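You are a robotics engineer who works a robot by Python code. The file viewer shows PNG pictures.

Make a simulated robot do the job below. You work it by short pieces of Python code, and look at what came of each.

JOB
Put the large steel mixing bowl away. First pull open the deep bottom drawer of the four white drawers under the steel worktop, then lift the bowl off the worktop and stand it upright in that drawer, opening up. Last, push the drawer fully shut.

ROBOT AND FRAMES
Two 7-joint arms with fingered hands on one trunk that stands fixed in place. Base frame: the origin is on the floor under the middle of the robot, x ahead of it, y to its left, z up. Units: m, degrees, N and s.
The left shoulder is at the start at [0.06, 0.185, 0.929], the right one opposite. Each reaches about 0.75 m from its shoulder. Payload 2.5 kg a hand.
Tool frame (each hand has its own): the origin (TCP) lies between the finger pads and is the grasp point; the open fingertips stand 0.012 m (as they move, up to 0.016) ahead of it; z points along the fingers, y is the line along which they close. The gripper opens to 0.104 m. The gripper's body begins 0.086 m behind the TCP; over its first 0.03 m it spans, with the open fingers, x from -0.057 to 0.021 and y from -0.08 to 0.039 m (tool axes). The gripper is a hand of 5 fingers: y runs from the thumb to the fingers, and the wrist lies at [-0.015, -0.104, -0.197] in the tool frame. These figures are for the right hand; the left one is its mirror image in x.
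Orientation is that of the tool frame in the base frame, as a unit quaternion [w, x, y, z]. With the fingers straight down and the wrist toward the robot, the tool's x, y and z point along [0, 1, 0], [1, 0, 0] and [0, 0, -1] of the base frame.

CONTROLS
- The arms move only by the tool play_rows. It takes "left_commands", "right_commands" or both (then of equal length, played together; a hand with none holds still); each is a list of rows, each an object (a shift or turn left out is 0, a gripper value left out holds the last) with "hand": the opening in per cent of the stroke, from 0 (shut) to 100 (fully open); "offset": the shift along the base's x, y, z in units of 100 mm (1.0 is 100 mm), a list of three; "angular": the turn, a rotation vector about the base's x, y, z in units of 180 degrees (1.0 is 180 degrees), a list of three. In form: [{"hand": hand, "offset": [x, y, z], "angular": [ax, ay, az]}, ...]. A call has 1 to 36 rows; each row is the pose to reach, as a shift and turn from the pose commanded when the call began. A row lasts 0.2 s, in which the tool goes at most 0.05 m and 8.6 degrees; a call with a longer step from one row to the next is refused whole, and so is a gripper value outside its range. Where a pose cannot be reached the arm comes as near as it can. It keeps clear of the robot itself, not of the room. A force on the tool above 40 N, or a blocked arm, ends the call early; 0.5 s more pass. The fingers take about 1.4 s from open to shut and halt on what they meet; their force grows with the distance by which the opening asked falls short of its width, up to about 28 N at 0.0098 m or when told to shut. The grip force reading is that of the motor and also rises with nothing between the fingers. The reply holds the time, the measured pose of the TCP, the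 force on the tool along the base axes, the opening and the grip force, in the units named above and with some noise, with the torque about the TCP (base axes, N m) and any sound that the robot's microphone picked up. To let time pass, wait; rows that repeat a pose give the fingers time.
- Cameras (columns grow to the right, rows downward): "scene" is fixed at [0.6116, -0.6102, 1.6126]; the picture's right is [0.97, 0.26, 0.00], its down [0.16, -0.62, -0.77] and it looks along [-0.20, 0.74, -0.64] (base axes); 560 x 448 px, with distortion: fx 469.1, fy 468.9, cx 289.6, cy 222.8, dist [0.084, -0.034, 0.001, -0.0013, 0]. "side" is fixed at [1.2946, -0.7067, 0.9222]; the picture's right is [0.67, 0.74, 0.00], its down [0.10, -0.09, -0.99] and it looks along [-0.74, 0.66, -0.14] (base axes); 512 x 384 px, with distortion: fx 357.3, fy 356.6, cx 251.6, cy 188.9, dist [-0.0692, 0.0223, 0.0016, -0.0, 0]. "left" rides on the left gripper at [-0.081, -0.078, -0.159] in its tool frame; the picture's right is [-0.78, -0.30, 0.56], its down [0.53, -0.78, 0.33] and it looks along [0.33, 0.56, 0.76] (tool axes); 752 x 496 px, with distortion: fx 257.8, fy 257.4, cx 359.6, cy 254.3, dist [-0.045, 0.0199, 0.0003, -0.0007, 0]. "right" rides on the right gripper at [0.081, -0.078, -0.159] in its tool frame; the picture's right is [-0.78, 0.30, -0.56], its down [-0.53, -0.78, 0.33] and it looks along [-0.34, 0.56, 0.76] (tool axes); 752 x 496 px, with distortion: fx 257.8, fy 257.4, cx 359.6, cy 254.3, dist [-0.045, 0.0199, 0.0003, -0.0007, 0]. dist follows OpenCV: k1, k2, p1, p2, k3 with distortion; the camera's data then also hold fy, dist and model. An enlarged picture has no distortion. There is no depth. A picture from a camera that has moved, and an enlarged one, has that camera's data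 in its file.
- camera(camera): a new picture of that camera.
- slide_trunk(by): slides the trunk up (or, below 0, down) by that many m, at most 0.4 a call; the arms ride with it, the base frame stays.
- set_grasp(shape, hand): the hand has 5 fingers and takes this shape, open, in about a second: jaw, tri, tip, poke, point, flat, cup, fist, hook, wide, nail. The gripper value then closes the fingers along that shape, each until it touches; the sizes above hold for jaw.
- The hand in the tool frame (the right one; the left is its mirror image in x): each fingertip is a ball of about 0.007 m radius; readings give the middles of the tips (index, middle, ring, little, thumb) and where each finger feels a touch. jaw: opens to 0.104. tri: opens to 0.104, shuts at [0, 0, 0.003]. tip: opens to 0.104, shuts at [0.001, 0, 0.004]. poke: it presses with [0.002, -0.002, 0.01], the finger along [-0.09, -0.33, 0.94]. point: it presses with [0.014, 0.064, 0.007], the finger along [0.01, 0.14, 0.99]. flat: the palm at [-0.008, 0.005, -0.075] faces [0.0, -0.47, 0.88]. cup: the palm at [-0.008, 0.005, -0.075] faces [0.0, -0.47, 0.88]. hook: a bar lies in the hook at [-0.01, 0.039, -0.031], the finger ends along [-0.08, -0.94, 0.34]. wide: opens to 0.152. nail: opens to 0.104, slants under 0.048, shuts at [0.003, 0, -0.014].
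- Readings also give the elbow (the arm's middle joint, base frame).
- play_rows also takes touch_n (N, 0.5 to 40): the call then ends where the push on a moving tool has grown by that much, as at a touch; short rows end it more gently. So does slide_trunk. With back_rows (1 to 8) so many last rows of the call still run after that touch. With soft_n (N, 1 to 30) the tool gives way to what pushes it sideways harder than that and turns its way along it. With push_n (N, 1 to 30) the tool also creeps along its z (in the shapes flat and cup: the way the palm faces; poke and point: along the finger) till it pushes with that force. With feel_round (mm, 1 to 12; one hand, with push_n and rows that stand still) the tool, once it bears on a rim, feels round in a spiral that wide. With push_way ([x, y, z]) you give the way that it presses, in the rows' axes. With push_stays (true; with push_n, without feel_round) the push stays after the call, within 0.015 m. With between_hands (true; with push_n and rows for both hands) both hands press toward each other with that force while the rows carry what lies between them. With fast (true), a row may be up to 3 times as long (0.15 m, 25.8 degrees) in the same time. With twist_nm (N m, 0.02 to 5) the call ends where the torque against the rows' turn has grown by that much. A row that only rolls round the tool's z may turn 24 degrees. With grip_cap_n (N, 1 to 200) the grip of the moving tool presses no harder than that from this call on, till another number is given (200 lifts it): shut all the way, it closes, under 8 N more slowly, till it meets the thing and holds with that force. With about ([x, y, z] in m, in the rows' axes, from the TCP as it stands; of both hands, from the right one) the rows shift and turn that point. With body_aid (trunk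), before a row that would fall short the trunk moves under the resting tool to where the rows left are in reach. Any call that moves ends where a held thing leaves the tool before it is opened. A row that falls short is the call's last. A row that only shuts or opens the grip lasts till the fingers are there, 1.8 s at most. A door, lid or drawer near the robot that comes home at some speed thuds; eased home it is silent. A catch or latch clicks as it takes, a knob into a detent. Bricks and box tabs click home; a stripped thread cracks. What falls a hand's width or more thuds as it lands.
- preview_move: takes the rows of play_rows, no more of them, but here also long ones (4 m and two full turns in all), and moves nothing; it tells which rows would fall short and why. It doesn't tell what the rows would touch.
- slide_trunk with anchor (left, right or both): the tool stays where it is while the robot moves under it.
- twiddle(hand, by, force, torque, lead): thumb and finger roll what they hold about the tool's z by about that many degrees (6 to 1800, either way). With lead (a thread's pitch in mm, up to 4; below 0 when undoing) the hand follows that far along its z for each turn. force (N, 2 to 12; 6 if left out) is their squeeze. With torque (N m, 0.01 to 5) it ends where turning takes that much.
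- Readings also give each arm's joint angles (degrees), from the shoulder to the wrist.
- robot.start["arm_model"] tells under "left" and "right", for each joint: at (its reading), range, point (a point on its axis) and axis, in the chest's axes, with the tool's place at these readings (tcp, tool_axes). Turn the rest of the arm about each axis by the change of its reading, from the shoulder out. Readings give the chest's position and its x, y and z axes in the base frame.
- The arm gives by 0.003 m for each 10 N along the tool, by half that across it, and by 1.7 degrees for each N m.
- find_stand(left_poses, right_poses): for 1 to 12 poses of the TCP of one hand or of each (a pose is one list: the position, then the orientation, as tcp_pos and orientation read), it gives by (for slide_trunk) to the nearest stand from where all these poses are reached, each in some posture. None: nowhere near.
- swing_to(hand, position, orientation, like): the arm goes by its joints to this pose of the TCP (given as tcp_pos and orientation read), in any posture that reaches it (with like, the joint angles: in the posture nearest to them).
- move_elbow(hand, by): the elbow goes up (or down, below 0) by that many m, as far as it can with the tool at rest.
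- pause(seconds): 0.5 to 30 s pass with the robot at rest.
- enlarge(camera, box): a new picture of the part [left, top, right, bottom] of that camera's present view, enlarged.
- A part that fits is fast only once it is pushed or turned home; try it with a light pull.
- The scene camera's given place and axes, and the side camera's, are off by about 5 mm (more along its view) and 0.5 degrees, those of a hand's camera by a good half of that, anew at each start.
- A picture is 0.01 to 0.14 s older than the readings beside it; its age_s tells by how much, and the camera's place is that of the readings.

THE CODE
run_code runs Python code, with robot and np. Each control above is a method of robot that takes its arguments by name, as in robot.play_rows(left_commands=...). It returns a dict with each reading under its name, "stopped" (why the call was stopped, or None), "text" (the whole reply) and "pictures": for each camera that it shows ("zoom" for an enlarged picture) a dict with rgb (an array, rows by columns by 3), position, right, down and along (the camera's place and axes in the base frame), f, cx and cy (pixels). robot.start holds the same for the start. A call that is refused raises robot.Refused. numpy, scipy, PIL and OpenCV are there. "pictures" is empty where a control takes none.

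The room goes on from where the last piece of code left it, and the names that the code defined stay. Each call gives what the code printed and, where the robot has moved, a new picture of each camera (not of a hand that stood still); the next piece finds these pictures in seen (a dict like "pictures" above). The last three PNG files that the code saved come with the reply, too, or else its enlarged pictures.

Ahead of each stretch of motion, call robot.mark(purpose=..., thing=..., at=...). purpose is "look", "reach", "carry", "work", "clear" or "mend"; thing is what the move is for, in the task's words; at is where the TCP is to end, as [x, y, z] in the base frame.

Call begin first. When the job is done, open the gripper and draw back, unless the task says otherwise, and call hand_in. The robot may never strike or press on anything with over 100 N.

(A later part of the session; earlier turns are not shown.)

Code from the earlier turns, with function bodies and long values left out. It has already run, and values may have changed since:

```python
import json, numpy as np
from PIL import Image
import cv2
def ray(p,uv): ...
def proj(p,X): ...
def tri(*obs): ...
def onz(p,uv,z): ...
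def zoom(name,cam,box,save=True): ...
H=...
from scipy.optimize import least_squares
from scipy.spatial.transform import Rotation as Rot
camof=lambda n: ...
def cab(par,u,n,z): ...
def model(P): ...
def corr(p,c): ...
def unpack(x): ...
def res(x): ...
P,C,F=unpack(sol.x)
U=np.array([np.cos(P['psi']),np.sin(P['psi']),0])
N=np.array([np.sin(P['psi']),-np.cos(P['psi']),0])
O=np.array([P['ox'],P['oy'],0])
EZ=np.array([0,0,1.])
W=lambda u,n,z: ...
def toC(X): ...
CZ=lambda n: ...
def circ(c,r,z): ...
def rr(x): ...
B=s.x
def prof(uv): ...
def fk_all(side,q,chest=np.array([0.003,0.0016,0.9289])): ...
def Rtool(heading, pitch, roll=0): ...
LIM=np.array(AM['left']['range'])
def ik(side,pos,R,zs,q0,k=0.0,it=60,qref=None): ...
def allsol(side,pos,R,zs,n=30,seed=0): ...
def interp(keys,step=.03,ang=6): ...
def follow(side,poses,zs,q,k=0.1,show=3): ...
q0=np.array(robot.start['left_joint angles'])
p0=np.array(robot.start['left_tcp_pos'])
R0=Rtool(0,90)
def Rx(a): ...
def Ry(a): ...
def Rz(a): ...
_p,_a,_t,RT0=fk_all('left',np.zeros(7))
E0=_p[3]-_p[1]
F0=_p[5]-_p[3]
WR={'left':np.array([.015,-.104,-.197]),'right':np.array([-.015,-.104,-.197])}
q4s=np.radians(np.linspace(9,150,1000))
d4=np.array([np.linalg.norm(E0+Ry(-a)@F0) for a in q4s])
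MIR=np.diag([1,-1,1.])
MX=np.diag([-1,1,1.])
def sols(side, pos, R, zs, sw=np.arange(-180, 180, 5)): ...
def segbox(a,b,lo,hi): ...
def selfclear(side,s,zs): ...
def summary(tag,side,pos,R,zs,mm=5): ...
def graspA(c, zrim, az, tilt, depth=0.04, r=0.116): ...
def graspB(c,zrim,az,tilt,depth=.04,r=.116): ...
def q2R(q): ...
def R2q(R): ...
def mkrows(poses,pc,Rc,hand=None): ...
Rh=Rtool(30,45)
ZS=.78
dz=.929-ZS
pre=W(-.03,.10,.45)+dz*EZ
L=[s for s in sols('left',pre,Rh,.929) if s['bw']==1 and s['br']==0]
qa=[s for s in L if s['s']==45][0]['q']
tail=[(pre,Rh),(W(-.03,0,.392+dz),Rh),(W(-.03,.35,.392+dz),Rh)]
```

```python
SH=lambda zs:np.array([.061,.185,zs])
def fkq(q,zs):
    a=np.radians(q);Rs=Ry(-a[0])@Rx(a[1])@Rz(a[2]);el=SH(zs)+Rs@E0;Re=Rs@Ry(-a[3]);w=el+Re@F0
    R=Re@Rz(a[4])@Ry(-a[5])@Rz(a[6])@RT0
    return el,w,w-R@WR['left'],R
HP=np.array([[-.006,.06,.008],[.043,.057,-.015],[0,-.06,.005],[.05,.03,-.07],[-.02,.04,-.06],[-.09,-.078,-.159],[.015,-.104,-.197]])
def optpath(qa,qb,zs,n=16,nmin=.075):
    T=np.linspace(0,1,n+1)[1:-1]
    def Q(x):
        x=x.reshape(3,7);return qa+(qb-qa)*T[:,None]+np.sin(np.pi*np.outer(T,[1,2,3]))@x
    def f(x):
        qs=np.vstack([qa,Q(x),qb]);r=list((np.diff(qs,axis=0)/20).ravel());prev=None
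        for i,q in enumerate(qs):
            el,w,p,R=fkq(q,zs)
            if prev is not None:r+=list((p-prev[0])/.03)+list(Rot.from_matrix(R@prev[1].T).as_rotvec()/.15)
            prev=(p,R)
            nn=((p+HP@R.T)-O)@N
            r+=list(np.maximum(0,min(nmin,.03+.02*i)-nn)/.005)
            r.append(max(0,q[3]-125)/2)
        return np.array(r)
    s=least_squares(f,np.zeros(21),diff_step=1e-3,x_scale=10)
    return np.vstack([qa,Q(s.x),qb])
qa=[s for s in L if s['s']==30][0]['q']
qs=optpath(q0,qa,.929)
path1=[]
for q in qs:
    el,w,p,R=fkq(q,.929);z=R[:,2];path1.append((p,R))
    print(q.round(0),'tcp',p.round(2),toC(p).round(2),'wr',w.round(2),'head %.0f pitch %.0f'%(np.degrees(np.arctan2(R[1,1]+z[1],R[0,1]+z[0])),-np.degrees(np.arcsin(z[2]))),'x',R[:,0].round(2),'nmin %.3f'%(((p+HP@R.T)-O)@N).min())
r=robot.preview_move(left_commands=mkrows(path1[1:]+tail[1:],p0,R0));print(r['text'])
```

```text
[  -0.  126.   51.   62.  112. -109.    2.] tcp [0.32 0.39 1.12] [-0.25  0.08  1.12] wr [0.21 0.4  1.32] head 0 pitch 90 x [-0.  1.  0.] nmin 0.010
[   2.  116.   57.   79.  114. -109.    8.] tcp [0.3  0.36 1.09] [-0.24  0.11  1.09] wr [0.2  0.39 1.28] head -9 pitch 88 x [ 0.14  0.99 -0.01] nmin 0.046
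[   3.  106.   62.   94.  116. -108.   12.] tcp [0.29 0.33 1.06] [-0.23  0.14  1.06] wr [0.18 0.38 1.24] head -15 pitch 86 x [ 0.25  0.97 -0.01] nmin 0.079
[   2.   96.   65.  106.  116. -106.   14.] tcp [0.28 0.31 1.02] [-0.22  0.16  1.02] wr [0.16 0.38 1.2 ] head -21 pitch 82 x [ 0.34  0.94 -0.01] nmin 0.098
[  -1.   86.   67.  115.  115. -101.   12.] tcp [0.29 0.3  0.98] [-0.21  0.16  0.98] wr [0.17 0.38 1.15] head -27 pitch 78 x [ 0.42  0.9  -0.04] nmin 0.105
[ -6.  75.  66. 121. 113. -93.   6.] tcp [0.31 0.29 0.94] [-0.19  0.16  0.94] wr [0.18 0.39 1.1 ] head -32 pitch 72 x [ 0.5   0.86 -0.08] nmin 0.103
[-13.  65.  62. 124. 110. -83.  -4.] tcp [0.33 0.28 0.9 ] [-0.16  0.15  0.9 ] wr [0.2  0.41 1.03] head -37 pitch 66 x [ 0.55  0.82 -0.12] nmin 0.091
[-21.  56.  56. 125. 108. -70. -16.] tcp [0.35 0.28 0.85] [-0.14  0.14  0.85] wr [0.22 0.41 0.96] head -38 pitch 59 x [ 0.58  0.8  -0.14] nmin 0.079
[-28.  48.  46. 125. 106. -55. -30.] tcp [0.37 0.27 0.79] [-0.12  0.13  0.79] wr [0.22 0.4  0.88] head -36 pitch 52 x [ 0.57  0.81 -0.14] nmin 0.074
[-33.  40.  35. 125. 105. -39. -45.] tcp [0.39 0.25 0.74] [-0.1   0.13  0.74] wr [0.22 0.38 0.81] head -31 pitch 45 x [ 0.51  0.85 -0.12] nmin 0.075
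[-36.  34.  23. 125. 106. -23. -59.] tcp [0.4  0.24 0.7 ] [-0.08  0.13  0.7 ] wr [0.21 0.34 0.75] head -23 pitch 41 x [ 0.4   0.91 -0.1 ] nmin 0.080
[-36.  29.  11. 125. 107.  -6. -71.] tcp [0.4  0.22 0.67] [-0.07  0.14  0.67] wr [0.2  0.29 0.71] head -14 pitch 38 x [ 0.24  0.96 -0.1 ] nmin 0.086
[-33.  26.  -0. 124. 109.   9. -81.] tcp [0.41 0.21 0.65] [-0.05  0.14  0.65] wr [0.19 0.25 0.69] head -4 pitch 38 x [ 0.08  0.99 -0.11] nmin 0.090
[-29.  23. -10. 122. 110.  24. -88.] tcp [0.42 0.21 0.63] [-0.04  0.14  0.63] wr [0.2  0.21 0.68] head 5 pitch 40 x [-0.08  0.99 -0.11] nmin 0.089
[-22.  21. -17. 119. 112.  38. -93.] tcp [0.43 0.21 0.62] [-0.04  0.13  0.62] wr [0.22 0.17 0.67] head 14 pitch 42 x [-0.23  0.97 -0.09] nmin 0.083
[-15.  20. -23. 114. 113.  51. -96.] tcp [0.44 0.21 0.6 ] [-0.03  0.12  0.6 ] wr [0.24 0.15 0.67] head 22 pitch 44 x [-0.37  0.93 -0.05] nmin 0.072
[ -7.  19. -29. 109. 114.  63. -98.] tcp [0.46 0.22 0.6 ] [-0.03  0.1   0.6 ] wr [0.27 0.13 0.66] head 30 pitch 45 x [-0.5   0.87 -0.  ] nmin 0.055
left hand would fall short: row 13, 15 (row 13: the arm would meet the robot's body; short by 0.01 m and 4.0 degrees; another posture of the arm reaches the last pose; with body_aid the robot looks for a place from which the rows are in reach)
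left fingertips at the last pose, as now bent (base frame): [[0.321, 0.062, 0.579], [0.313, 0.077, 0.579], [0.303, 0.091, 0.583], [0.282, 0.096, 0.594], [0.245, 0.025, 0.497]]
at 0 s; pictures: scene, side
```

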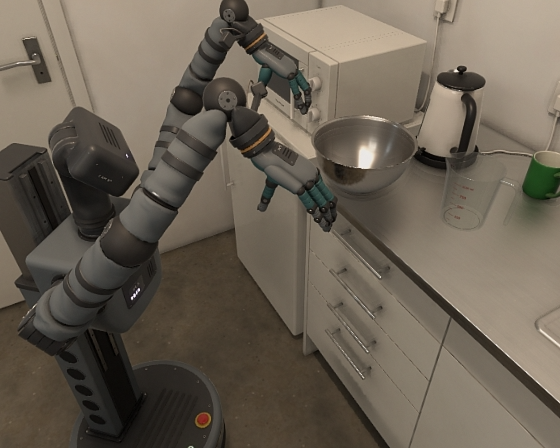

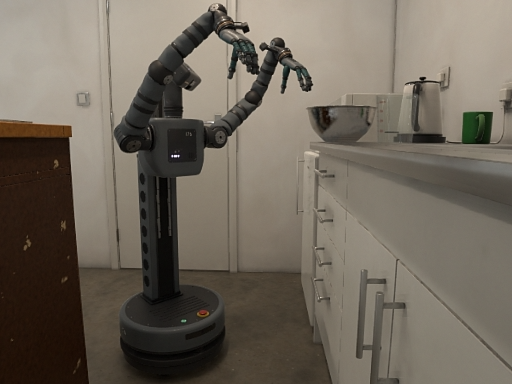

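```python
q,w=follow('left',interp(path1+tail[1:]),.929,q0,k=0.02,show=4)
from scipy.interpolate import CubicSpline,PchipInterpolator
def spl(keys,n):
    # keys: rows of (u,n,z,heading,pitch)
    K=np.array(keys,float);d=np.maximum(np.linalg.norm(np.diff(K[:,:3],axis=0),axis=1)/.05,np.linalg.norm(np.diff(K[:,3:],axis=0),axis=1)/8.6)
    t=np.r_[0,np.cumsum(d)];f=PchipInterpolator(t,K)
    s=np.linspace(0,1,n+1)[1:];s=0.55*s+0.45*(3*s**2-2*s**3)
    return [(W(*k[:3]),Rtool(*k[3:])) for k in f(s*t[-1])]
c0=toC(p0)
V={'v1':[(*c0,0,90),(-.22,.15,1.02,-20,82),(-.16,.14,.90,-36,66),(-.10,.12,.76,-32,48),(-.05,.11,.64,-5,42),(-.03,.10,.57,25,45)],
'v2':[(*c0,0,90),(-.22,.15,1.02,-20,82),(-.16,.14,.90,-36,66),(-.10,.12,.76,-32,48),(-.06,.11,.64,-15,45),(-.03,.10,.57,20,45)],
'v3':[(*c0,0,90),(-.22,.15,1.02,-20,82),(-.14,.14,.90,-36,66),(-.07,.12,.76,-32,52),(-.04,.11,.64,-10,50),(-.03,.10,.57,25,45)]}
for k,v in V.items():
    ps=spl(v,22);hd=v[-1][3]
    for hd2 in(hd,30):
        t2=[(W(-.03,0,.392+dz),Rtool(hd2,45))]+[(W(-.03,n,.392+dz),Rtool(hd2,45)) for n in(.1,.2,.3,.36)]
        print(k,hd2,robot.preview_move(left_commands=mkrows(ps+t2,p0,R0))['text'].split('\n')[0])
```

```text
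0 tcp [-0.25  0.08  1.12] q [  -1.  126.   51.   62.  112. -108.    2.] e0.000 el [0.07 0.39 1.1 ] n0.25 wr [0.21 0.4  1.32]
4 tcp [-0.23  0.14  1.06] q [  10.  107.   52.   94.  117. -105.   11.] e0.000 el [0.06 0.44 1.03] n0.23 wr [0.18 0.38 1.24]
8 tcp [-0.21  0.16  0.98] q [  14.   85.   52.  115.  114. -102.   12.] e0.000 el [0.07 0.45 0.92] n0.21 wr [0.17 0.38 1.15]
12 tcp [-0.16  0.15  0.9 ] q [  8.  59.  50. 124. 104. -95.  -0.] e0.000 el [0.09 0.42 0.81] n0.22 wr [0.2  0.41 1.03]
16 tcp [-0.12  0.13  0.79] q [ -4.  29.  46. 125.  91. -82. -26.] e0.000 el [0.06 0.33 0.7 ] n0.31 wr [0.22 0.4  0.88]
20 tcp [-0.08  0.13  0.7 ] q [-14.   0.  40. 125.  82. -64. -55.] e0.000 el [0.01 0.2  0.66] n0.43 wr [0.2  0.34 0.75]
24 tcp [-0.05  0.14  0.65] q [-21. -22.  31. 124.  76. -42. -75.] e0.000 el [-0.01  0.1   0.68] n0.52 wr [0.19 0.25 0.69]
28 tcp [-0.04  0.13  0.62] q [-24. -22.  13. 118.  43.  -9. -53.] e0.000 el [-0.02  0.09  0.69] n0.54 wr [0.22 0.17 0.67]
32 tcp [-0.03  0.1   0.6 ] q [-10. -22.  21. 111. -56.  -2.  22.] e0.110 el [0.04 0.09 0.68] n0.49 wr [0.27 0.2  0.67]
36 tcp [-0.03  0.    0.54] q [ 10. -22.  38.  81. -28.   6.   2.] e0.022 el [0.12 0.1  0.68] n0.43 wr [0.34 0.22 0.61]
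40 tcp [-0.03  0.12  0.54] q [-16. -22.   7.  96.  60.  21. -75.] e0.000 el [0.01 0.09 0.68] n0.51 wr [0.25 0.12 0.61]
44 tcp [-0.03  0.23  0.54] q [-33. -21. -14.  99.  53.  40. -70.] e0.000 el [-0.06  0.08  0.71] n0.56 wr [0.17 0.03 0.61]
48 tcp [-0.03  0.35  0.54] q [-42. -20. -31.  90.  47.  62. -65.] e0.000 el [-0.09  0.08  0.73] n0.59 wr [ 0.09 -0.05  0.61]
v1 25 left hand would fall short: row 18 (row 18: the arm would meet the robot's body; short by 0.004 m and 1.0 degrees; another posture of the arm reaches the last pose; with body_aid the robot looks for a place from which the rows are in reach)
v1 30 left hand would fall short: row 18 (row 18: the arm would meet the robot's body; short by 0.004 m and 1.0 degrees; another posture of the arm reaches the last pose; with body_aid the robot looks for a place from which the rows are in reach)
v2 20 left hand would fall short: row 20 (row 20: the arm would meet the robot's body; short by 0.007 m and 4.0 degrees; another posture of the arm reaches the last pose; with body_aid the robot looks for a place from which the rows are in reach)
v2 30 left hand would fall short: row 20 (row 20: the arm would meet the robot's body; short by 0.007 m and 4.0 degrees; another posture of the arm reaches the last pose; with body_aid the robot looks for a place from which the rows are in reach)
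v3 25 every row is in reach
v3 30 every row is in reach
at 0 s; pictures: scene, side
```

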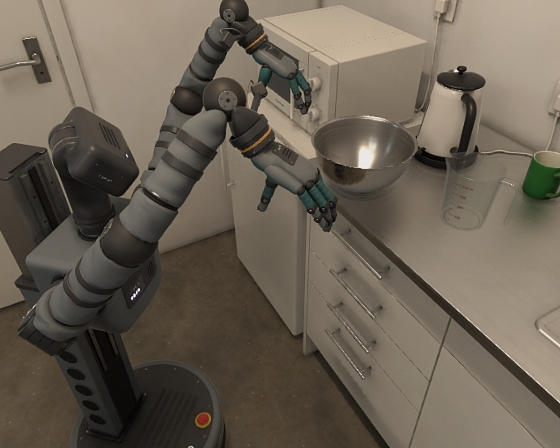

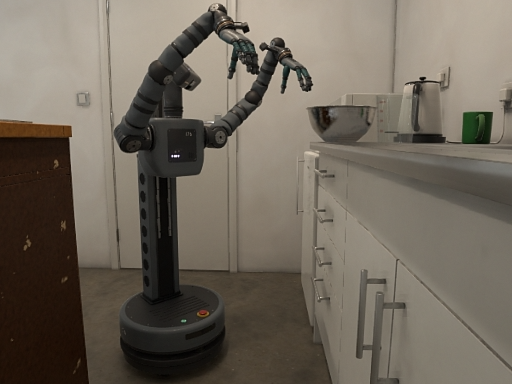

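```python
Rh=Rtool(45,38,-15);print(Rh.round(2))
keys=[(*c0,0,90,0),(-.22,.15,1.02,-20,82,0),(-.14,.14,.90,-36,66,0),(-.07,.12,.76,-28,52,-3),(-.04,.11,.65,2,46,-8),(-.04,.085,.595,45,38,-15)]
def check(ps,pc,Rc):
    m=[(np.linalg.norm(b[0]-a[0]),np.degrees(Rot.from_matrix(b[1]@a[1].T).magnitude())) for a,b in zip([(pc,Rc)]+ps[:-1],ps)]
    return np.max(m,axis=0).round(3)
ps=spl(keys,27);print(check(ps,p0,R0))
print('nmin',[round((((p+HP@R.T)-O)@N).min(),3) for p,R in ps])
t2=[(W(-.02,0,.392+dz),Rh)]+[(W(-.02,n,.392+dz),Rh) for n in(.1,.2,.3,.36)]
print(robot.preview_move(left_commands=mkrows(ps+t2,p0,R0))['text'].split('\n')[0])
```

```text
[[-0.54  0.44  0.72]
 [ 0.83  0.44  0.36]
 [-0.16  0.79 -0.59]]
[0.041 6.838]
nmin [np.float64(0.025), np.float64(0.044), np.float64(0.063), np.float64(0.079), np.float64(0.088), np.float64(0.09), np.float64(0.092), np.float64(0.092), np.float64(0.091), np.float64(0.087), np.float64(0.082), np.float64(0.075), np.float64(0.069), np.float64(0.065), np.float64(0.061), np.float64(0.058), np.float64(0.056), np.float64(0.054), np.float64(0.053), np.float64(0.052), np.float64(0.052), np.float64(0.051), np.float64(0.051), np.float64(0.051), np.float64(0.048), np.float64(0.046), np.float64(0.043)]
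every row is in reach
at 0 s; pictures: scene, side
```

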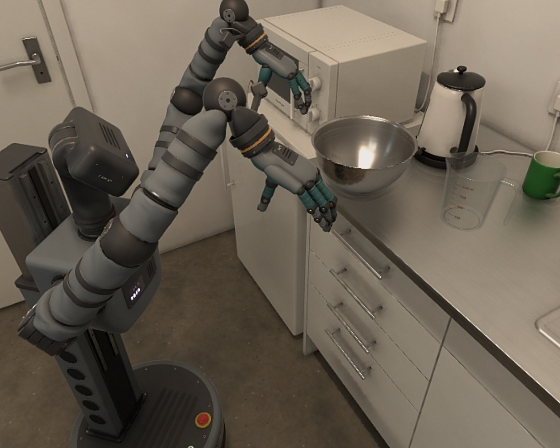

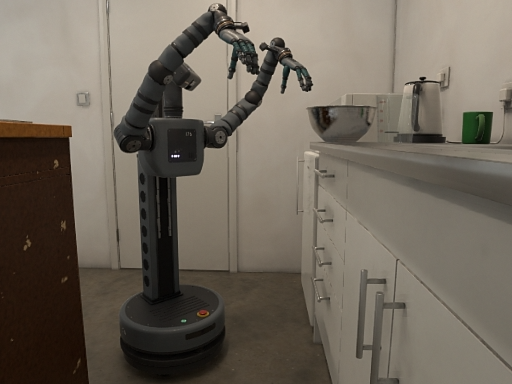

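```python
CMD={'p':p0.copy(),'R':q2R(robot.start['left_orientation'])};LAST={}
def rep(r):
    LAST['r']=r
    print('stopped',r['stopped'],'clock',r['clock'])
    p=np.array(r['left_tcp_pos']);R=q2R(r['left_orientation'])
    print('tcp',p,'cab',toC(p),'err',((p-CMD['p'])*1000).round(1),np.degrees(Rot.from_matrix(R@CMD['R'].T).as_rotvec()).round(1))
    print('\n'.join(l for l in r['text'].split('\n') if not l.startswith('right_') and not l.startswith('left_tcp') and not l.startswith('chest axes')))
def go(ps,hand=None,**kw):
    r=robot.play_rows(left_commands=mkrows(ps,CMD['p'],CMD['R'],hand),**kw)
    if r['stopped'] is None:CMD['p'],CMD['R']=ps[-1][0].copy(),ps[-1][1].copy()
    else:CMD['p'],CMD['R']=np.array(r['left_tcp_pos']),q2R(r['left_orientation'])
    rep(r);return r
def trunk(by,**kw):
    r=robot.slide_trunk(by=by,**kw)
    if 'anchor' not in kw:CMD['p']=CMD['p']+by*EZ
    rep(r);return r
def prev(ps):return robot.preview_move(left_commands=mkrows(ps,CMD['p'],CMD['R']))['text'].split('\n')[0]
ps=spl(keys,24);print(check(ps,p0,R0),prev(ps+t2))
robot.mark(purpose='reach',thing='handle of the bottom drawer',at=[float(v) for v in W(-.02,0,.392)])
r=go(ps,hand=np.interp(np.arange(24),[0,3,20],[100,100,36]))
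if r['stopped'] is None: r=trunk(-.15)
```

```text
[0.046 7.701] every row is in reach
stopped None clock 7.2
tcp [0.4618 0.24   0.5939] cab [-0.0396  0.0854  0.5939] err [ 0.  -0.6 -1.1] [-0.   0.2 -0.1]
clock: 7.2
left_orientation: [0.274, 0.395, 0.802, 0.356]
left_force: [-1.1, 0.1, 0.2]
left_ft_torque: [0.02, 0.02, 0.0]
left_grip_width: 0.0373
left_grip_force: 0.1
left_shape: jaw
left_fingertips: [[-0.0056, 0.0252, 0.0037], [0.0107, 0.026, 0.0035], [0.0277, 0.0259, -0.0001], [0.0428, 0.0295, -0.0118], [0.0, -0.0269, 0.0032]]
left_joint angles: [-12.7, 5.1, -14.7, 100.6, -91.0, -48.3, 103.1]
left_elbow: [0.0188, 0.2046, 0.6629]
left joints allow a turn about the tool's z of: [330.0, -30.0]
trunk travel left (down, up): [-0.484, 0.366]
chest position: [0.0022, 0.0016, 0.9294]
stopped None clock 9.6
tcp [0.4616 0.239  0.4449] cab [-0.039   0.0862  0.4449] err [-0.2 -1.6 -0.1] [-0.   0.2 -0.1]
clock: 9.6
left_orientation: [0.274, 0.395, 0.802, 0.356]
left_force: [0.4, 0.0, -0.5]
left_ft_torque: [0.01, 0.01, 0.02]
left_grip_width: 0.0373
left_grip_force: 0.1
left_shape: jaw
left_fingertips: [[-0.006, 0.026, 0.0038], [0.0107, 0.026, 0.0035], [0.0277, 0.0259, -0.0001], [0.0428, 0.0295, -0.0118], [0.0, -0.0269, 0.0032]]
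left_joint angles: [-12.7, 5.1, -14.9, 100.5, -91.0, -48.5, 103.1]
left_elbow: [0.018, 0.204, 0.5152]
trunk travel left (down, up): [-0.334, 0.516]
chest position: [0.0014, 0.0017, 0.7801]
at 10 s; pictures: scene, right, left, side
```

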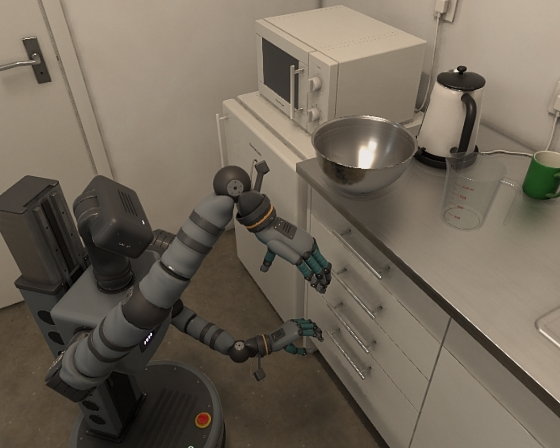

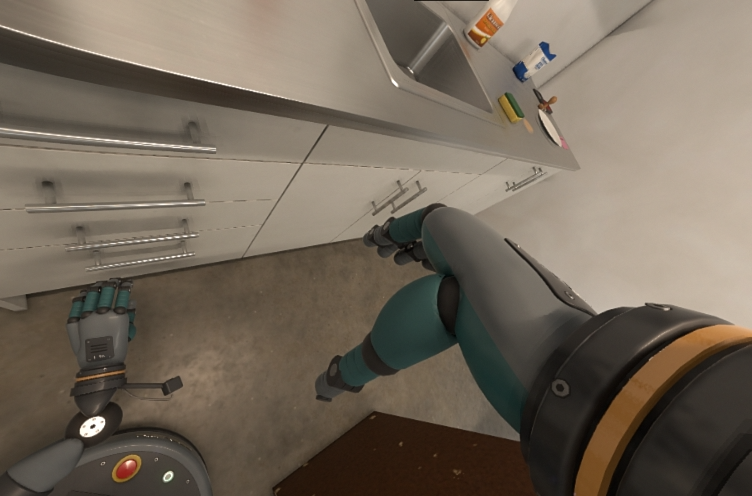

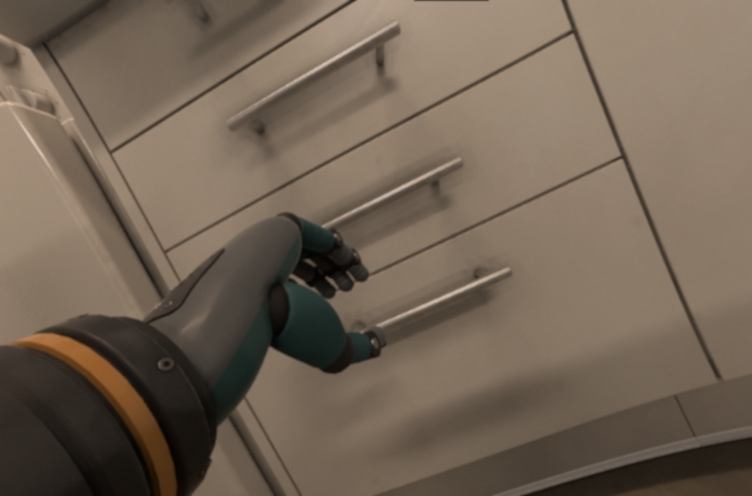

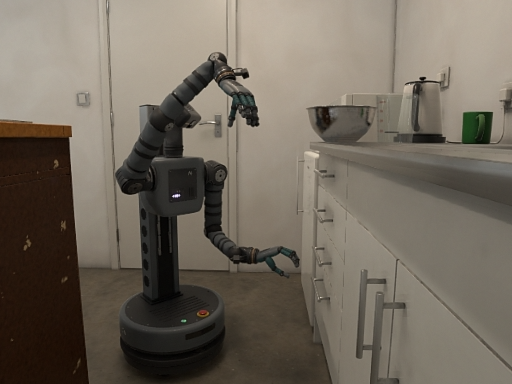

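```python
pl=seen['left']
for nm,X,uv in[('4near',W(.1,0,P['z4']),(511,271)),('3near',W(.1,0,P['z3']),(461,161)),('2near',W(.1,0,P['z2']),(398,28)),('2far',W(-.1,0,P['z2']),(229,125)),('s34',W(P['ur'],P['nf'],P['s34']),(623,157)),('s23',W(P['ur'],P['nf'],P['s23']),(575,31)),('zb',W(P['ur'],P['nf'],P['zb']),(721,379))]:
    print(nm,proj(pl,X).round(1),uv)
for k,uv in[('4near',(511,271)),('3near',(461,161)),('2near',(398,28)),('2far',(229,125))]:
    X,e=tri((pl,uv),(CZ('sc_h'),H[k][0]),(CZ('sd_h'),H[k][1]),(CZ('r_h'),H[k][2]));print(k,toC(X),e)
    X,e=tri((pl,uv),(CZ('r_h'),H[k][2]));print('   ',toC(X),e)
zoom('sd_h2','side',[225,225,335,308]);zoom('l_h2','left',[250,190,530,400])
p=CZ('sd_h2');r=LAST['r'];tp=np.array(r['left_tcp_pos']);Rm=q2R(r['left_orientation'])
im=cv2.resize(p['rgb'],None,fx=2,fy=2,interpolation=cv2.INTER_CUBIC)
for X in list(tp+np.array(r['left_fingertips'])@Rm.T)+[W(.1,0,P['z4']),W(-.1,0,P['z4'])]:
    u,v=proj(p,X)[0]*2+.5;cv2.circle(im,(int(round(u)),int(round(v))),2,(255,0,0),-1)
Image.fromarray(im).save('sd_h2.png')
```

```text
4near [[511.3 265.3]] (511, 271)
3near [[462.2 155.9]] (461, 161)
2near [[399.5  20.8]] (398, 28)
2far [[229.  121.4]] (229, 125)
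s34 [[625.5 147.3]] (623, 157)
s23 [[576.5  21.2]] (575, 31)
zb [[721.6 371.4]] (721, 379)
4near [0.0978 0.0007 0.3893] [0.0027 0.001  0.0023 0.0026]
    [ 0.0995 -0.0012  0.3857] [0.0015 0.0015]
3near [ 0.0983 -0.0001  0.5137] [0.0024 0.0009 0.0022 0.0021]
    [ 0.099  -0.0013  0.5118] [0.0017 0.0017]
2near [ 0.0983 -0.0012  0.6586] [0.0026 0.0004 0.0018 0.002 ]
    [ 0.0988 -0.0022  0.6571] [0.0019 0.0019]
2far [-0.1011 -0.001   0.659 ] [0.0014 0.0014 0.0016 0.0004]
    [-0.1016 -0.0013  0.6581] [0.0007 0.0007]
sd_h2 {'position': array([ 1.2946, -0.7067,  0.9222]), 'right': array([0.669 , 0.7433, 0.    ]), 'down': array([ 0.1046, -0.0941, -0.9901]), 'along': array([-0.7359,  0.6623, -0.1407]), 'f': 1628.2, 'cx': 124.9, 'cy': -164.9, 'age_s': 0.053, 'rgb': (384, 512, 3)}
l_h2 {'position': array([0.3541, 0.0816, 0.491 ]), 'right': array([ 0.6875, -0.5755, -0.4429]), 'down': array([-0.3894,  0.2225, -0.8937]), 'along': array([ 0.613 ,  0.7869, -0.0712]), 'f': 595.7, 'cx': 302.8, 'cy': 151.7, 'age_s': 0.047, 'rgb': (497, 752, 3)}
at 10 s; pictures: l_h2.png, sd_h2.png
```

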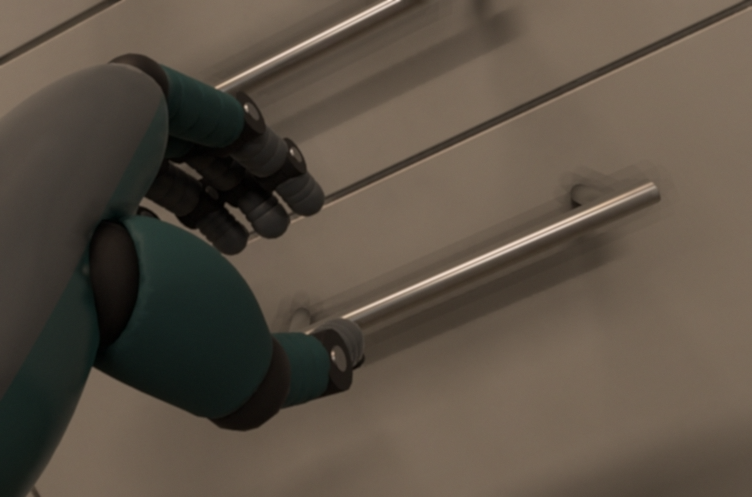

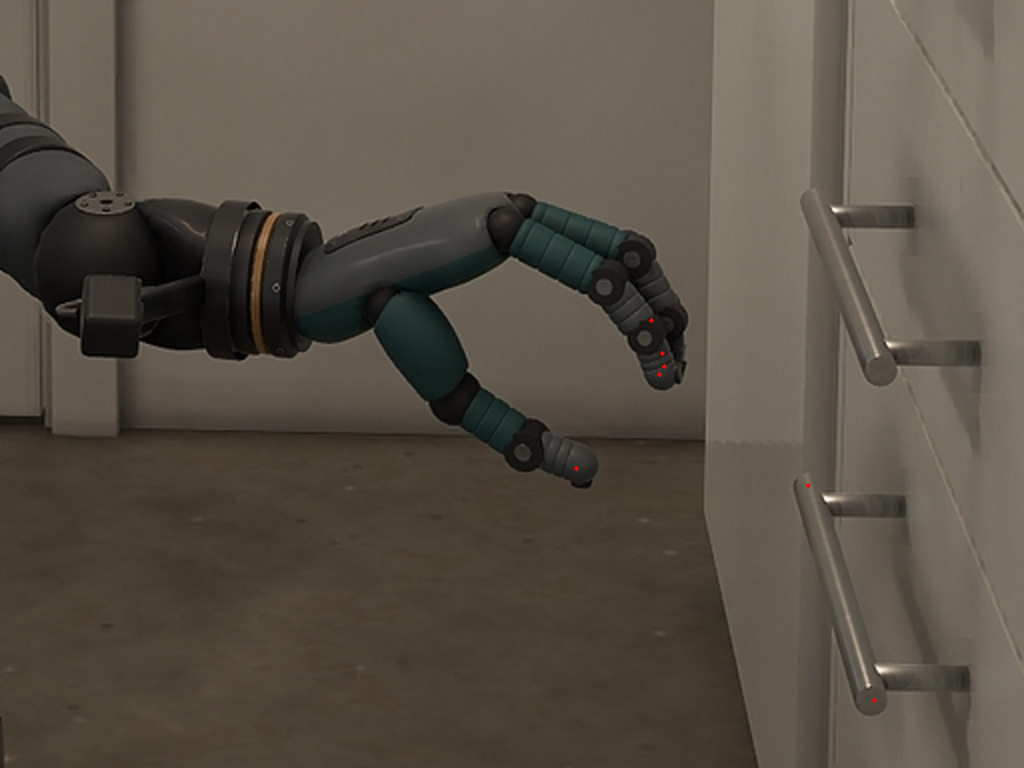

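```python
def line(p1,n,R1=None,p_from=None,R_from=None,ease=.6):
    a=CMD['p'] if p_from is None else p_from;Ra=CMD['R'] if R_from is None else R_from
    R1=Ra if R1 is None else R1;rv=Rot.from_matrix(R1@Ra.T).as_rotvec()
    s=np.linspace(0,1,n+1)[1:];s=(1-ease)*s+ease*(3*s**2-2*s**3)
    return [(a+(p1-a)*t,Rot.from_rotvec(rv*t).as_matrix()@Ra) for t in s]
G=W(-.01,-.0005,.390)+.005*Rh[:,2]
ps=line(G,8,Rh,ease=.9)
print(prev(ps+[(G+n*N,Rh) for n in(.1,.2,.3,.36)]))
r=go(ps,hand=np.interp(np.arange(8),[0,4,7],[36,36,29]))
if r['stopped'] is None and np.linalg.norm(r['left_force'])<6:
    r=go([(G,Rh)],hand=0)
zoom('sd_h3','side',[255,235,345,303]);
```

```text
every row is in reach
stopped None clock 11.8
tcp [0.5464 0.2814 0.3862] cab [-0.0091 -0.0037  0.3862] err [-0.7 -0.1 -0.8] [-0.   0.2 -0.2]
clock: 11.8
left_orientation: [0.274, 0.396, 0.801, 0.355]
left_force: [0.4, 0.5, -0.5]
left_ft_torque: [-0.02, -0.03, -0.02]
left_grip_width: 0.0315
left_grip_force: 0.0
left_shape: jaw
left_fingertips: [[-0.0055, 0.0219, 0.005], [0.0106, 0.022, 0.0037], [0.0267, 0.0235, 0.0], [0.043, 0.0246, -0.0122], [-0.0003, -0.0232, 0.0022]]
left_joint angles: [9.3, 12.6, -22.4, 66.8, -89.7, -51.1, 123.2]
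left_elbow: [0.1195, 0.2371, 0.5194]
left joints allow a turn about the tool's z of: [140.0, -100.0]
trunk travel left (down, up): [-0.334, 0.516]
chest position: [0.0018, 0.002, 0.7797]
stopped None clock 13.9
tcp [0.5468 0.2826 0.3827] cab [-0.0096 -0.0049  0.3827] err [-0.3  1.1 -4.3] [ 0.   0.5 -0.4]
clock: 13.9
left_orientation: [0.272, 0.398, 0.801, 0.354]
left_force: [4.6, 2.6, 0.0]
left_mean force: [1.05, 1.14, -0.24]
left_ft_torque: [0.06, 0.03, -0.16]
left_grip_width: 0.0002
left_grip_force: 27.7
left_shape: jaw
left_fingertips: [[-0.0057, 0.0055, 0.0039], [0.0113, -0.0002, 0.0014], [0.0276, 0.0005, -0.0005], [0.043, 0.0068, -0.012], [-0.0012, -0.0046, 0.001]]
left_touch: [[-0.0071, 0.0048, -0.0046], [0.0092, 0.0021, -0.0048], -, [0.0433, 0.0061, -0.0192], [-0.0006, -0.0042, -0.0058]]
left_joint angles: [9.5, 12.7, -22.6, 66.1, -89.7, -50.9, 123.5]
left_elbow: [0.1235, 0.2354, 0.5211]
left joints allow a turn about the tool's z of: [140.0, -90.0]
trunk travel left (down, up): [-0.334, 0.516]
chest position: [0.0038, 0.002, 0.7789]
sd_h3 {'position': array([ 1.2946, -0.7067,  0.9222]), 'right': array([0.669 , 0.7433, 0.    ]), 'down': array([ 0.1046, -0.0941, -0.9901]), 'along': array([-0.7359,  0.6623, -0.1407]), 'f': 1984.1, 'cx': -15.8, 'cy': -256.7, 'age_s': 0.031, 'rgb': (384, 512, 3)}
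at 14 s; pictures: scene, left, side, sd_h3.png
```

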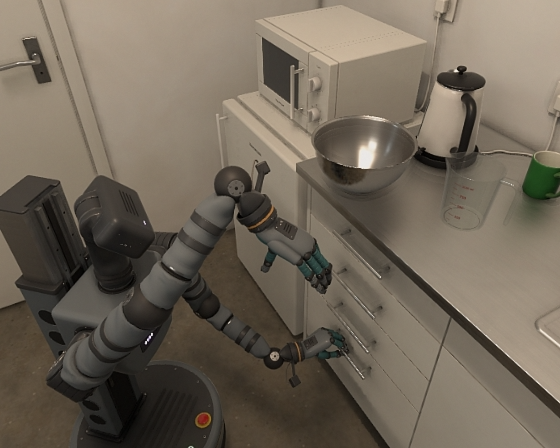

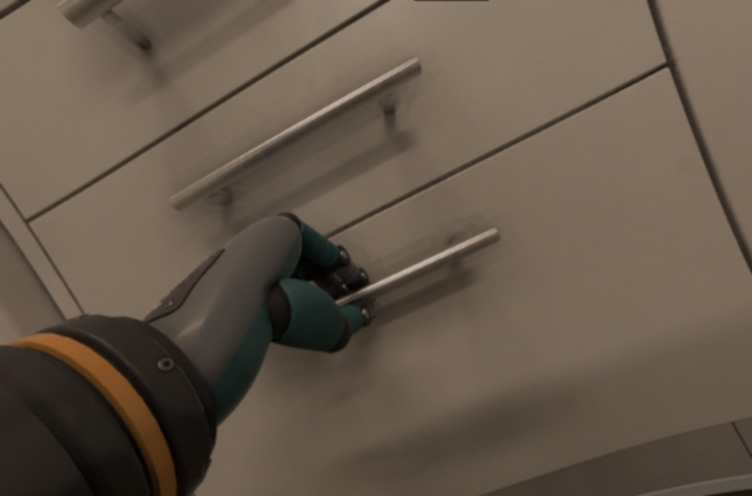

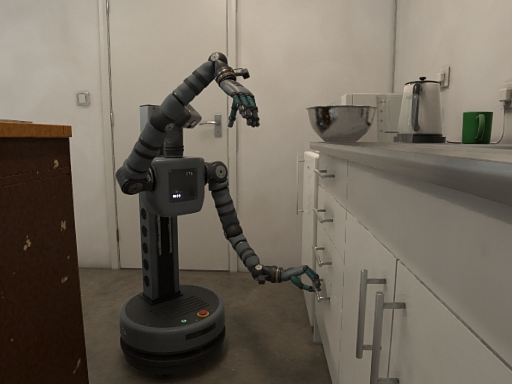

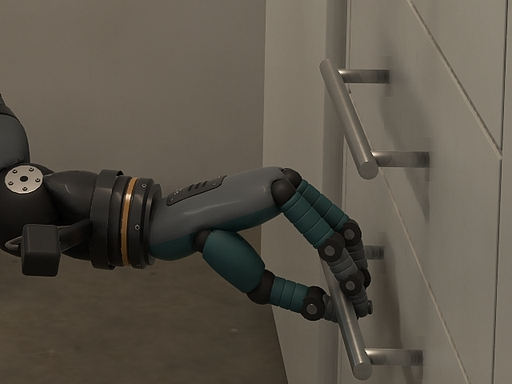

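```python
robot.mark(purpose='work',thing='pull open the bottom drawer',at=[float(v) for v in G+.35*N])
G2=G-.002*EZ
s=np.array([.004,.012,.025,.042,.062,.085,.11,.135,.16,.185,.208,.228,.245,.258,.268,.275])
ps=[(G2+n*N,Rh) for n in s]
r=go(ps)
zoom('sd_d','side',[190,220,350,340]);
```

```text
stopped None clock 17.6
tcp [0.3541 0.0889 0.3812] cab [-0.0088  0.2684  0.3812] err [ 1.6  1.7 -3.8] [ 0.   0.6 -0.3]
clock: 17.6
left_orientation: [0.271, 0.398, 0.802, 0.354]
left_force: [3.7, 2.8, -2.3]
left_ft_torque: [-0.01, 0.0, -0.1]
left_grip_width: 0.0002
left_grip_force: 27.6
left_shape: jaw
left_fingertips: [[-0.0058, 0.0059, 0.0044], [0.011, -0.0011, 0.0009], [0.0273, -0.0001, 0.001], [0.0432, 0.0073, -0.0115], [-0.0004, -0.0043, 0.0011]]
left_touch: [[-0.0061, 0.007, -0.0051], -, -, [0.0436, 0.0067, -0.0189], [-0.0011, -0.0026, -0.0053]]
left_joint angles: [-14.1, -0.3, -47.5, 81.0, -102.9, -83.1, 117.0]
left_elbow: [0.0082, 0.173, 0.5122]
left joints allow a turn about the tool's z of: [290.0, -10.0]
trunk travel left (down, up): [-0.334, 0.516]
chest position: [0.0036, 0.0006, 0.7786]
sd_d {'position': array([ 1.2946, -0.7067,  0.9222]), 'right': array([0.669 , 0.7433, 0.    ]), 'down': array([ 0.1046, -0.0941, -0.9901]), 'along': array([-0.7359,  0.6623, -0.1407]), 'f': 1120.9, 'cx': 197.0, 'cy': -97.9, 'age_s': 0.023, 'rgb': (384, 512, 3)}
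at 18 s; pictures: scene, left, side, sd_d.png
```

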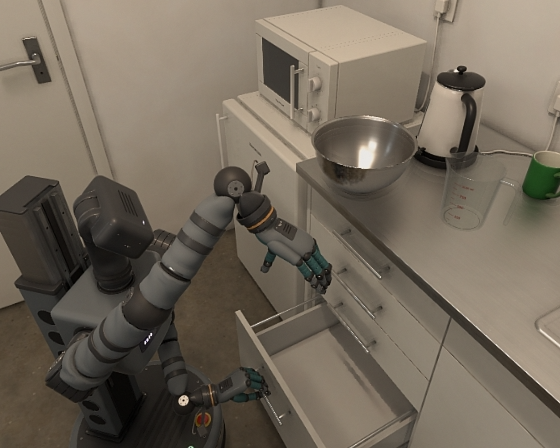

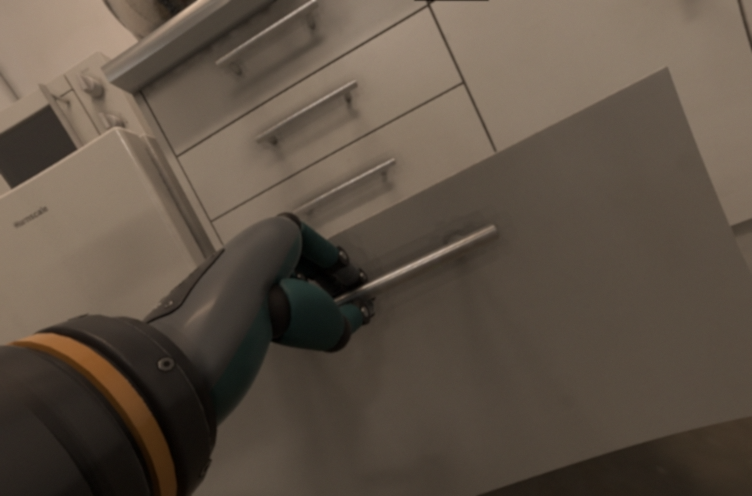

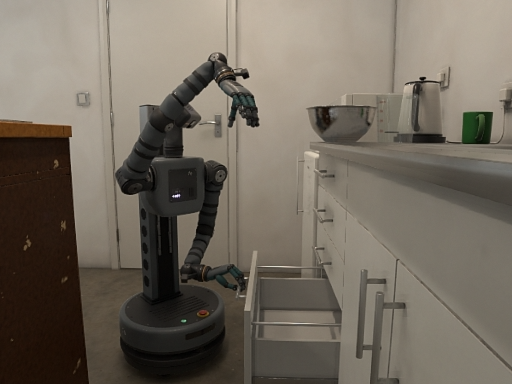

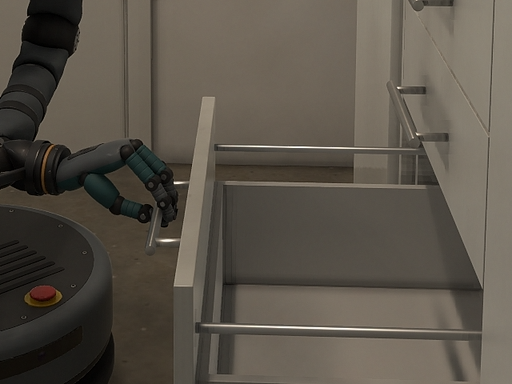

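```python
def onplane(p,uv,axis,val):
    r=ray(p,uv);A=[U,N,EZ][axis];t=(val-(p['position']-O)@A)/(r@A);return toC(p['position']+t*r)
zoom('sc_d','scene',[220,280,430,448]);zoom('sd_d2','side',[220,280,360,384])
p=CZ('sd_d')
for nm,uv,u in[('front top near out',(174,287),.273),('front top near in',(193,287),.273),('far out',(203,97),-.273),('far in',(215,97),-.273),('rail far',(300,149),-.25),('rail near',(340,331),.25),('far wall top',(320,185),-.245),('floor far/front corner',(224,284),-.24),('floor far',(400,287),-.24),('bar near',(150,250),.1)]:
    print(nm,onplane(p,uv,0,u))
print('base edge',[onplane(p,uv,0,-.196) for uv in[(112,290),(113,330),(115,360)]])
r=ray(p,(114,300));c=-p['position'][:2];print('base radius',abs(np.cross(r[:2]/np.linalg.norm(r[:2]),c)))
print(prev([(G2+n*N,Rh) for n in(.30,.32,.34,.36)]))
```

```text
sc_d {'position': array([ 0.6116, -0.6102,  1.6126]), 'right': array([0.9665, 0.2568, 0.    ]), 'down': array([ 0.1638, -0.6164, -0.7702]), 'along': array([-0.1978,  0.7444, -0.6378]), 'f': 1258.6, 'cx': 186.0, 'cy': -150.2, 'age_s': 0.023, 'rgb': (445, 560, 3)}
sd_d2 {'position': array([ 1.2946, -0.7067,  0.9222]), 'right': array([0.669 , 0.7433, 0.    ]), 'down': array([ 0.1046, -0.0941, -0.9901]), 'along': array([-0.7359,  0.6623, -0.1407]), 'f': 1267.6, 'cx': 116.3, 'cy': -325.0, 'age_s': 0.023, 'rgb': (384, 512, 3)}
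front top near out [0.273  0.2363 0.4399]
front top near in [0.273  0.2192 0.4403]
far out [-0.273   0.2355  0.4404]
far in [-0.273   0.2189  0.4407]
rail far [-0.25    0.1024  0.3765]
rail near [0.25   0.0856 0.3891]
far wall top [-0.245   0.0749  0.3278]
floor far/front corner [-0.24    0.2052  0.1842]
floor far [-0.24   -0.0358  0.1857]
bar near [0.1    0.2744 0.3926]
base edge [array([-0.196 ,  0.355 ,  0.1943]), array([-0.196 ,  0.3543,  0.1368]), array([-0.196 ,  0.3521,  0.0933])]
base radius 0.22724778479010255
every row is in reach
at 18 s; pictures: scene, side, sc_d.png, sd_d2.png
```

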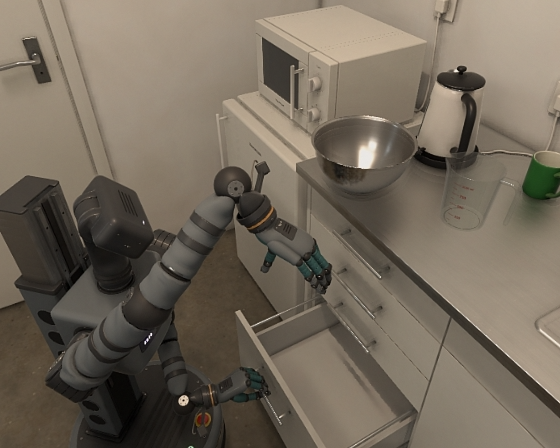

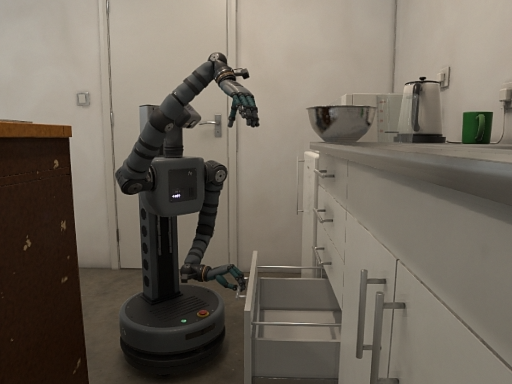

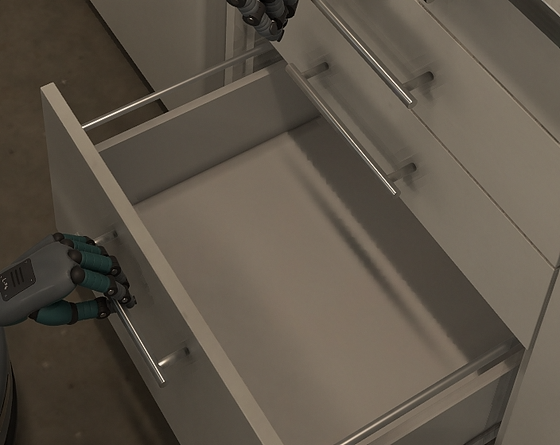

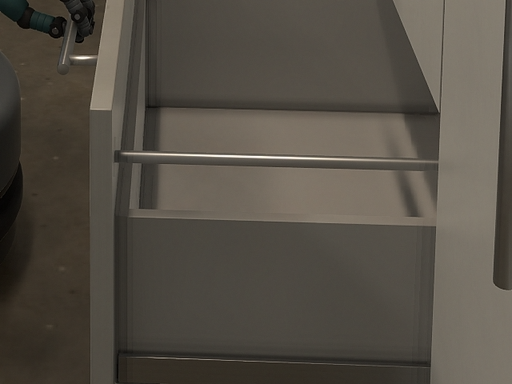

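```python
ps=[(G2+n*N,Rh) for n in np.linspace(.275,.36,9)[1:]]
r=go(ps,touch_n=9)
zoom('sd_d3','side',[190,220,350,340]);zoom('sc_d3','scene',[190,270,430,448]);
```

```text
stopped None clock 21.4
tcp [0.2937 0.0258 0.3808] cab [-0.0069  0.3557  0.3808] err [ 1.3 -1.3 -4.2] [ 0.2  0.6 -0.3]
clock: 21.4
left_orientation: [0.271, 0.398, 0.801, 0.355]
left_force: [4.2, 1.8, -2.6]
left_ft_torque: [0.06, 0.04, -0.11]
left_grip_width: 0.0002
left_grip_force: 27.8
left_shape: jaw
left_fingertips: [[-0.0058, 0.0059, 0.0044], [0.011, -0.0011, 0.0009], [0.0273, -0.0001, 0.001], [0.0437, 0.0077, -0.0126], [-0.0004, -0.0043, 0.0011]]
left_touch: [[-0.0052, 0.0055, -0.0049], -, -, [0.0451, 0.007, -0.0206], [-0.0012, -0.0031, -0.0056]]
left_joint angles: [-11.6, -4.4, -65.1, 72.0, -99.1, -100.8, 117.8]
left_elbow: [0.0126, 0.1461, 0.5145]
left joints allow a turn about the tool's z of: [260.0, 0.0]
trunk travel left (down, up): [-0.334, 0.516]
chest position: [0.0034, 0.0004, 0.7793]
sd_d3 {'position': array([ 1.2946, -0.7067,  0.9222]), 'right': array([0.669 , 0.7433, 0.    ]), 'down': array([ 0.1046, -0.0941, -0.9901]), 'along': array([-0.7359,  0.6623, -0.1407]), 'f': 1120.9, 'cx': 197.0, 'cy': -97.9, 'age_s': 0.03, 'rgb': (384, 512, 3)}
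sc_d3 {'position': array([ 0.6116, -0.6102,  1.6126]), 'right': array([0.9665, 0.2568, 0.    ]), 'down': array([ 0.1638, -0.6164, -0.7702]), 'along': array([-0.1978,  0.7444, -0.6378]), 'f': 1101.5, 'cx': 232.5, 'cy': -83.6, 'age_s': 0.029, 'rgb': (445, 560, 3)}
at 21 s; pictures: scene, left, side, sd_d3.png, sc_d3.png
```

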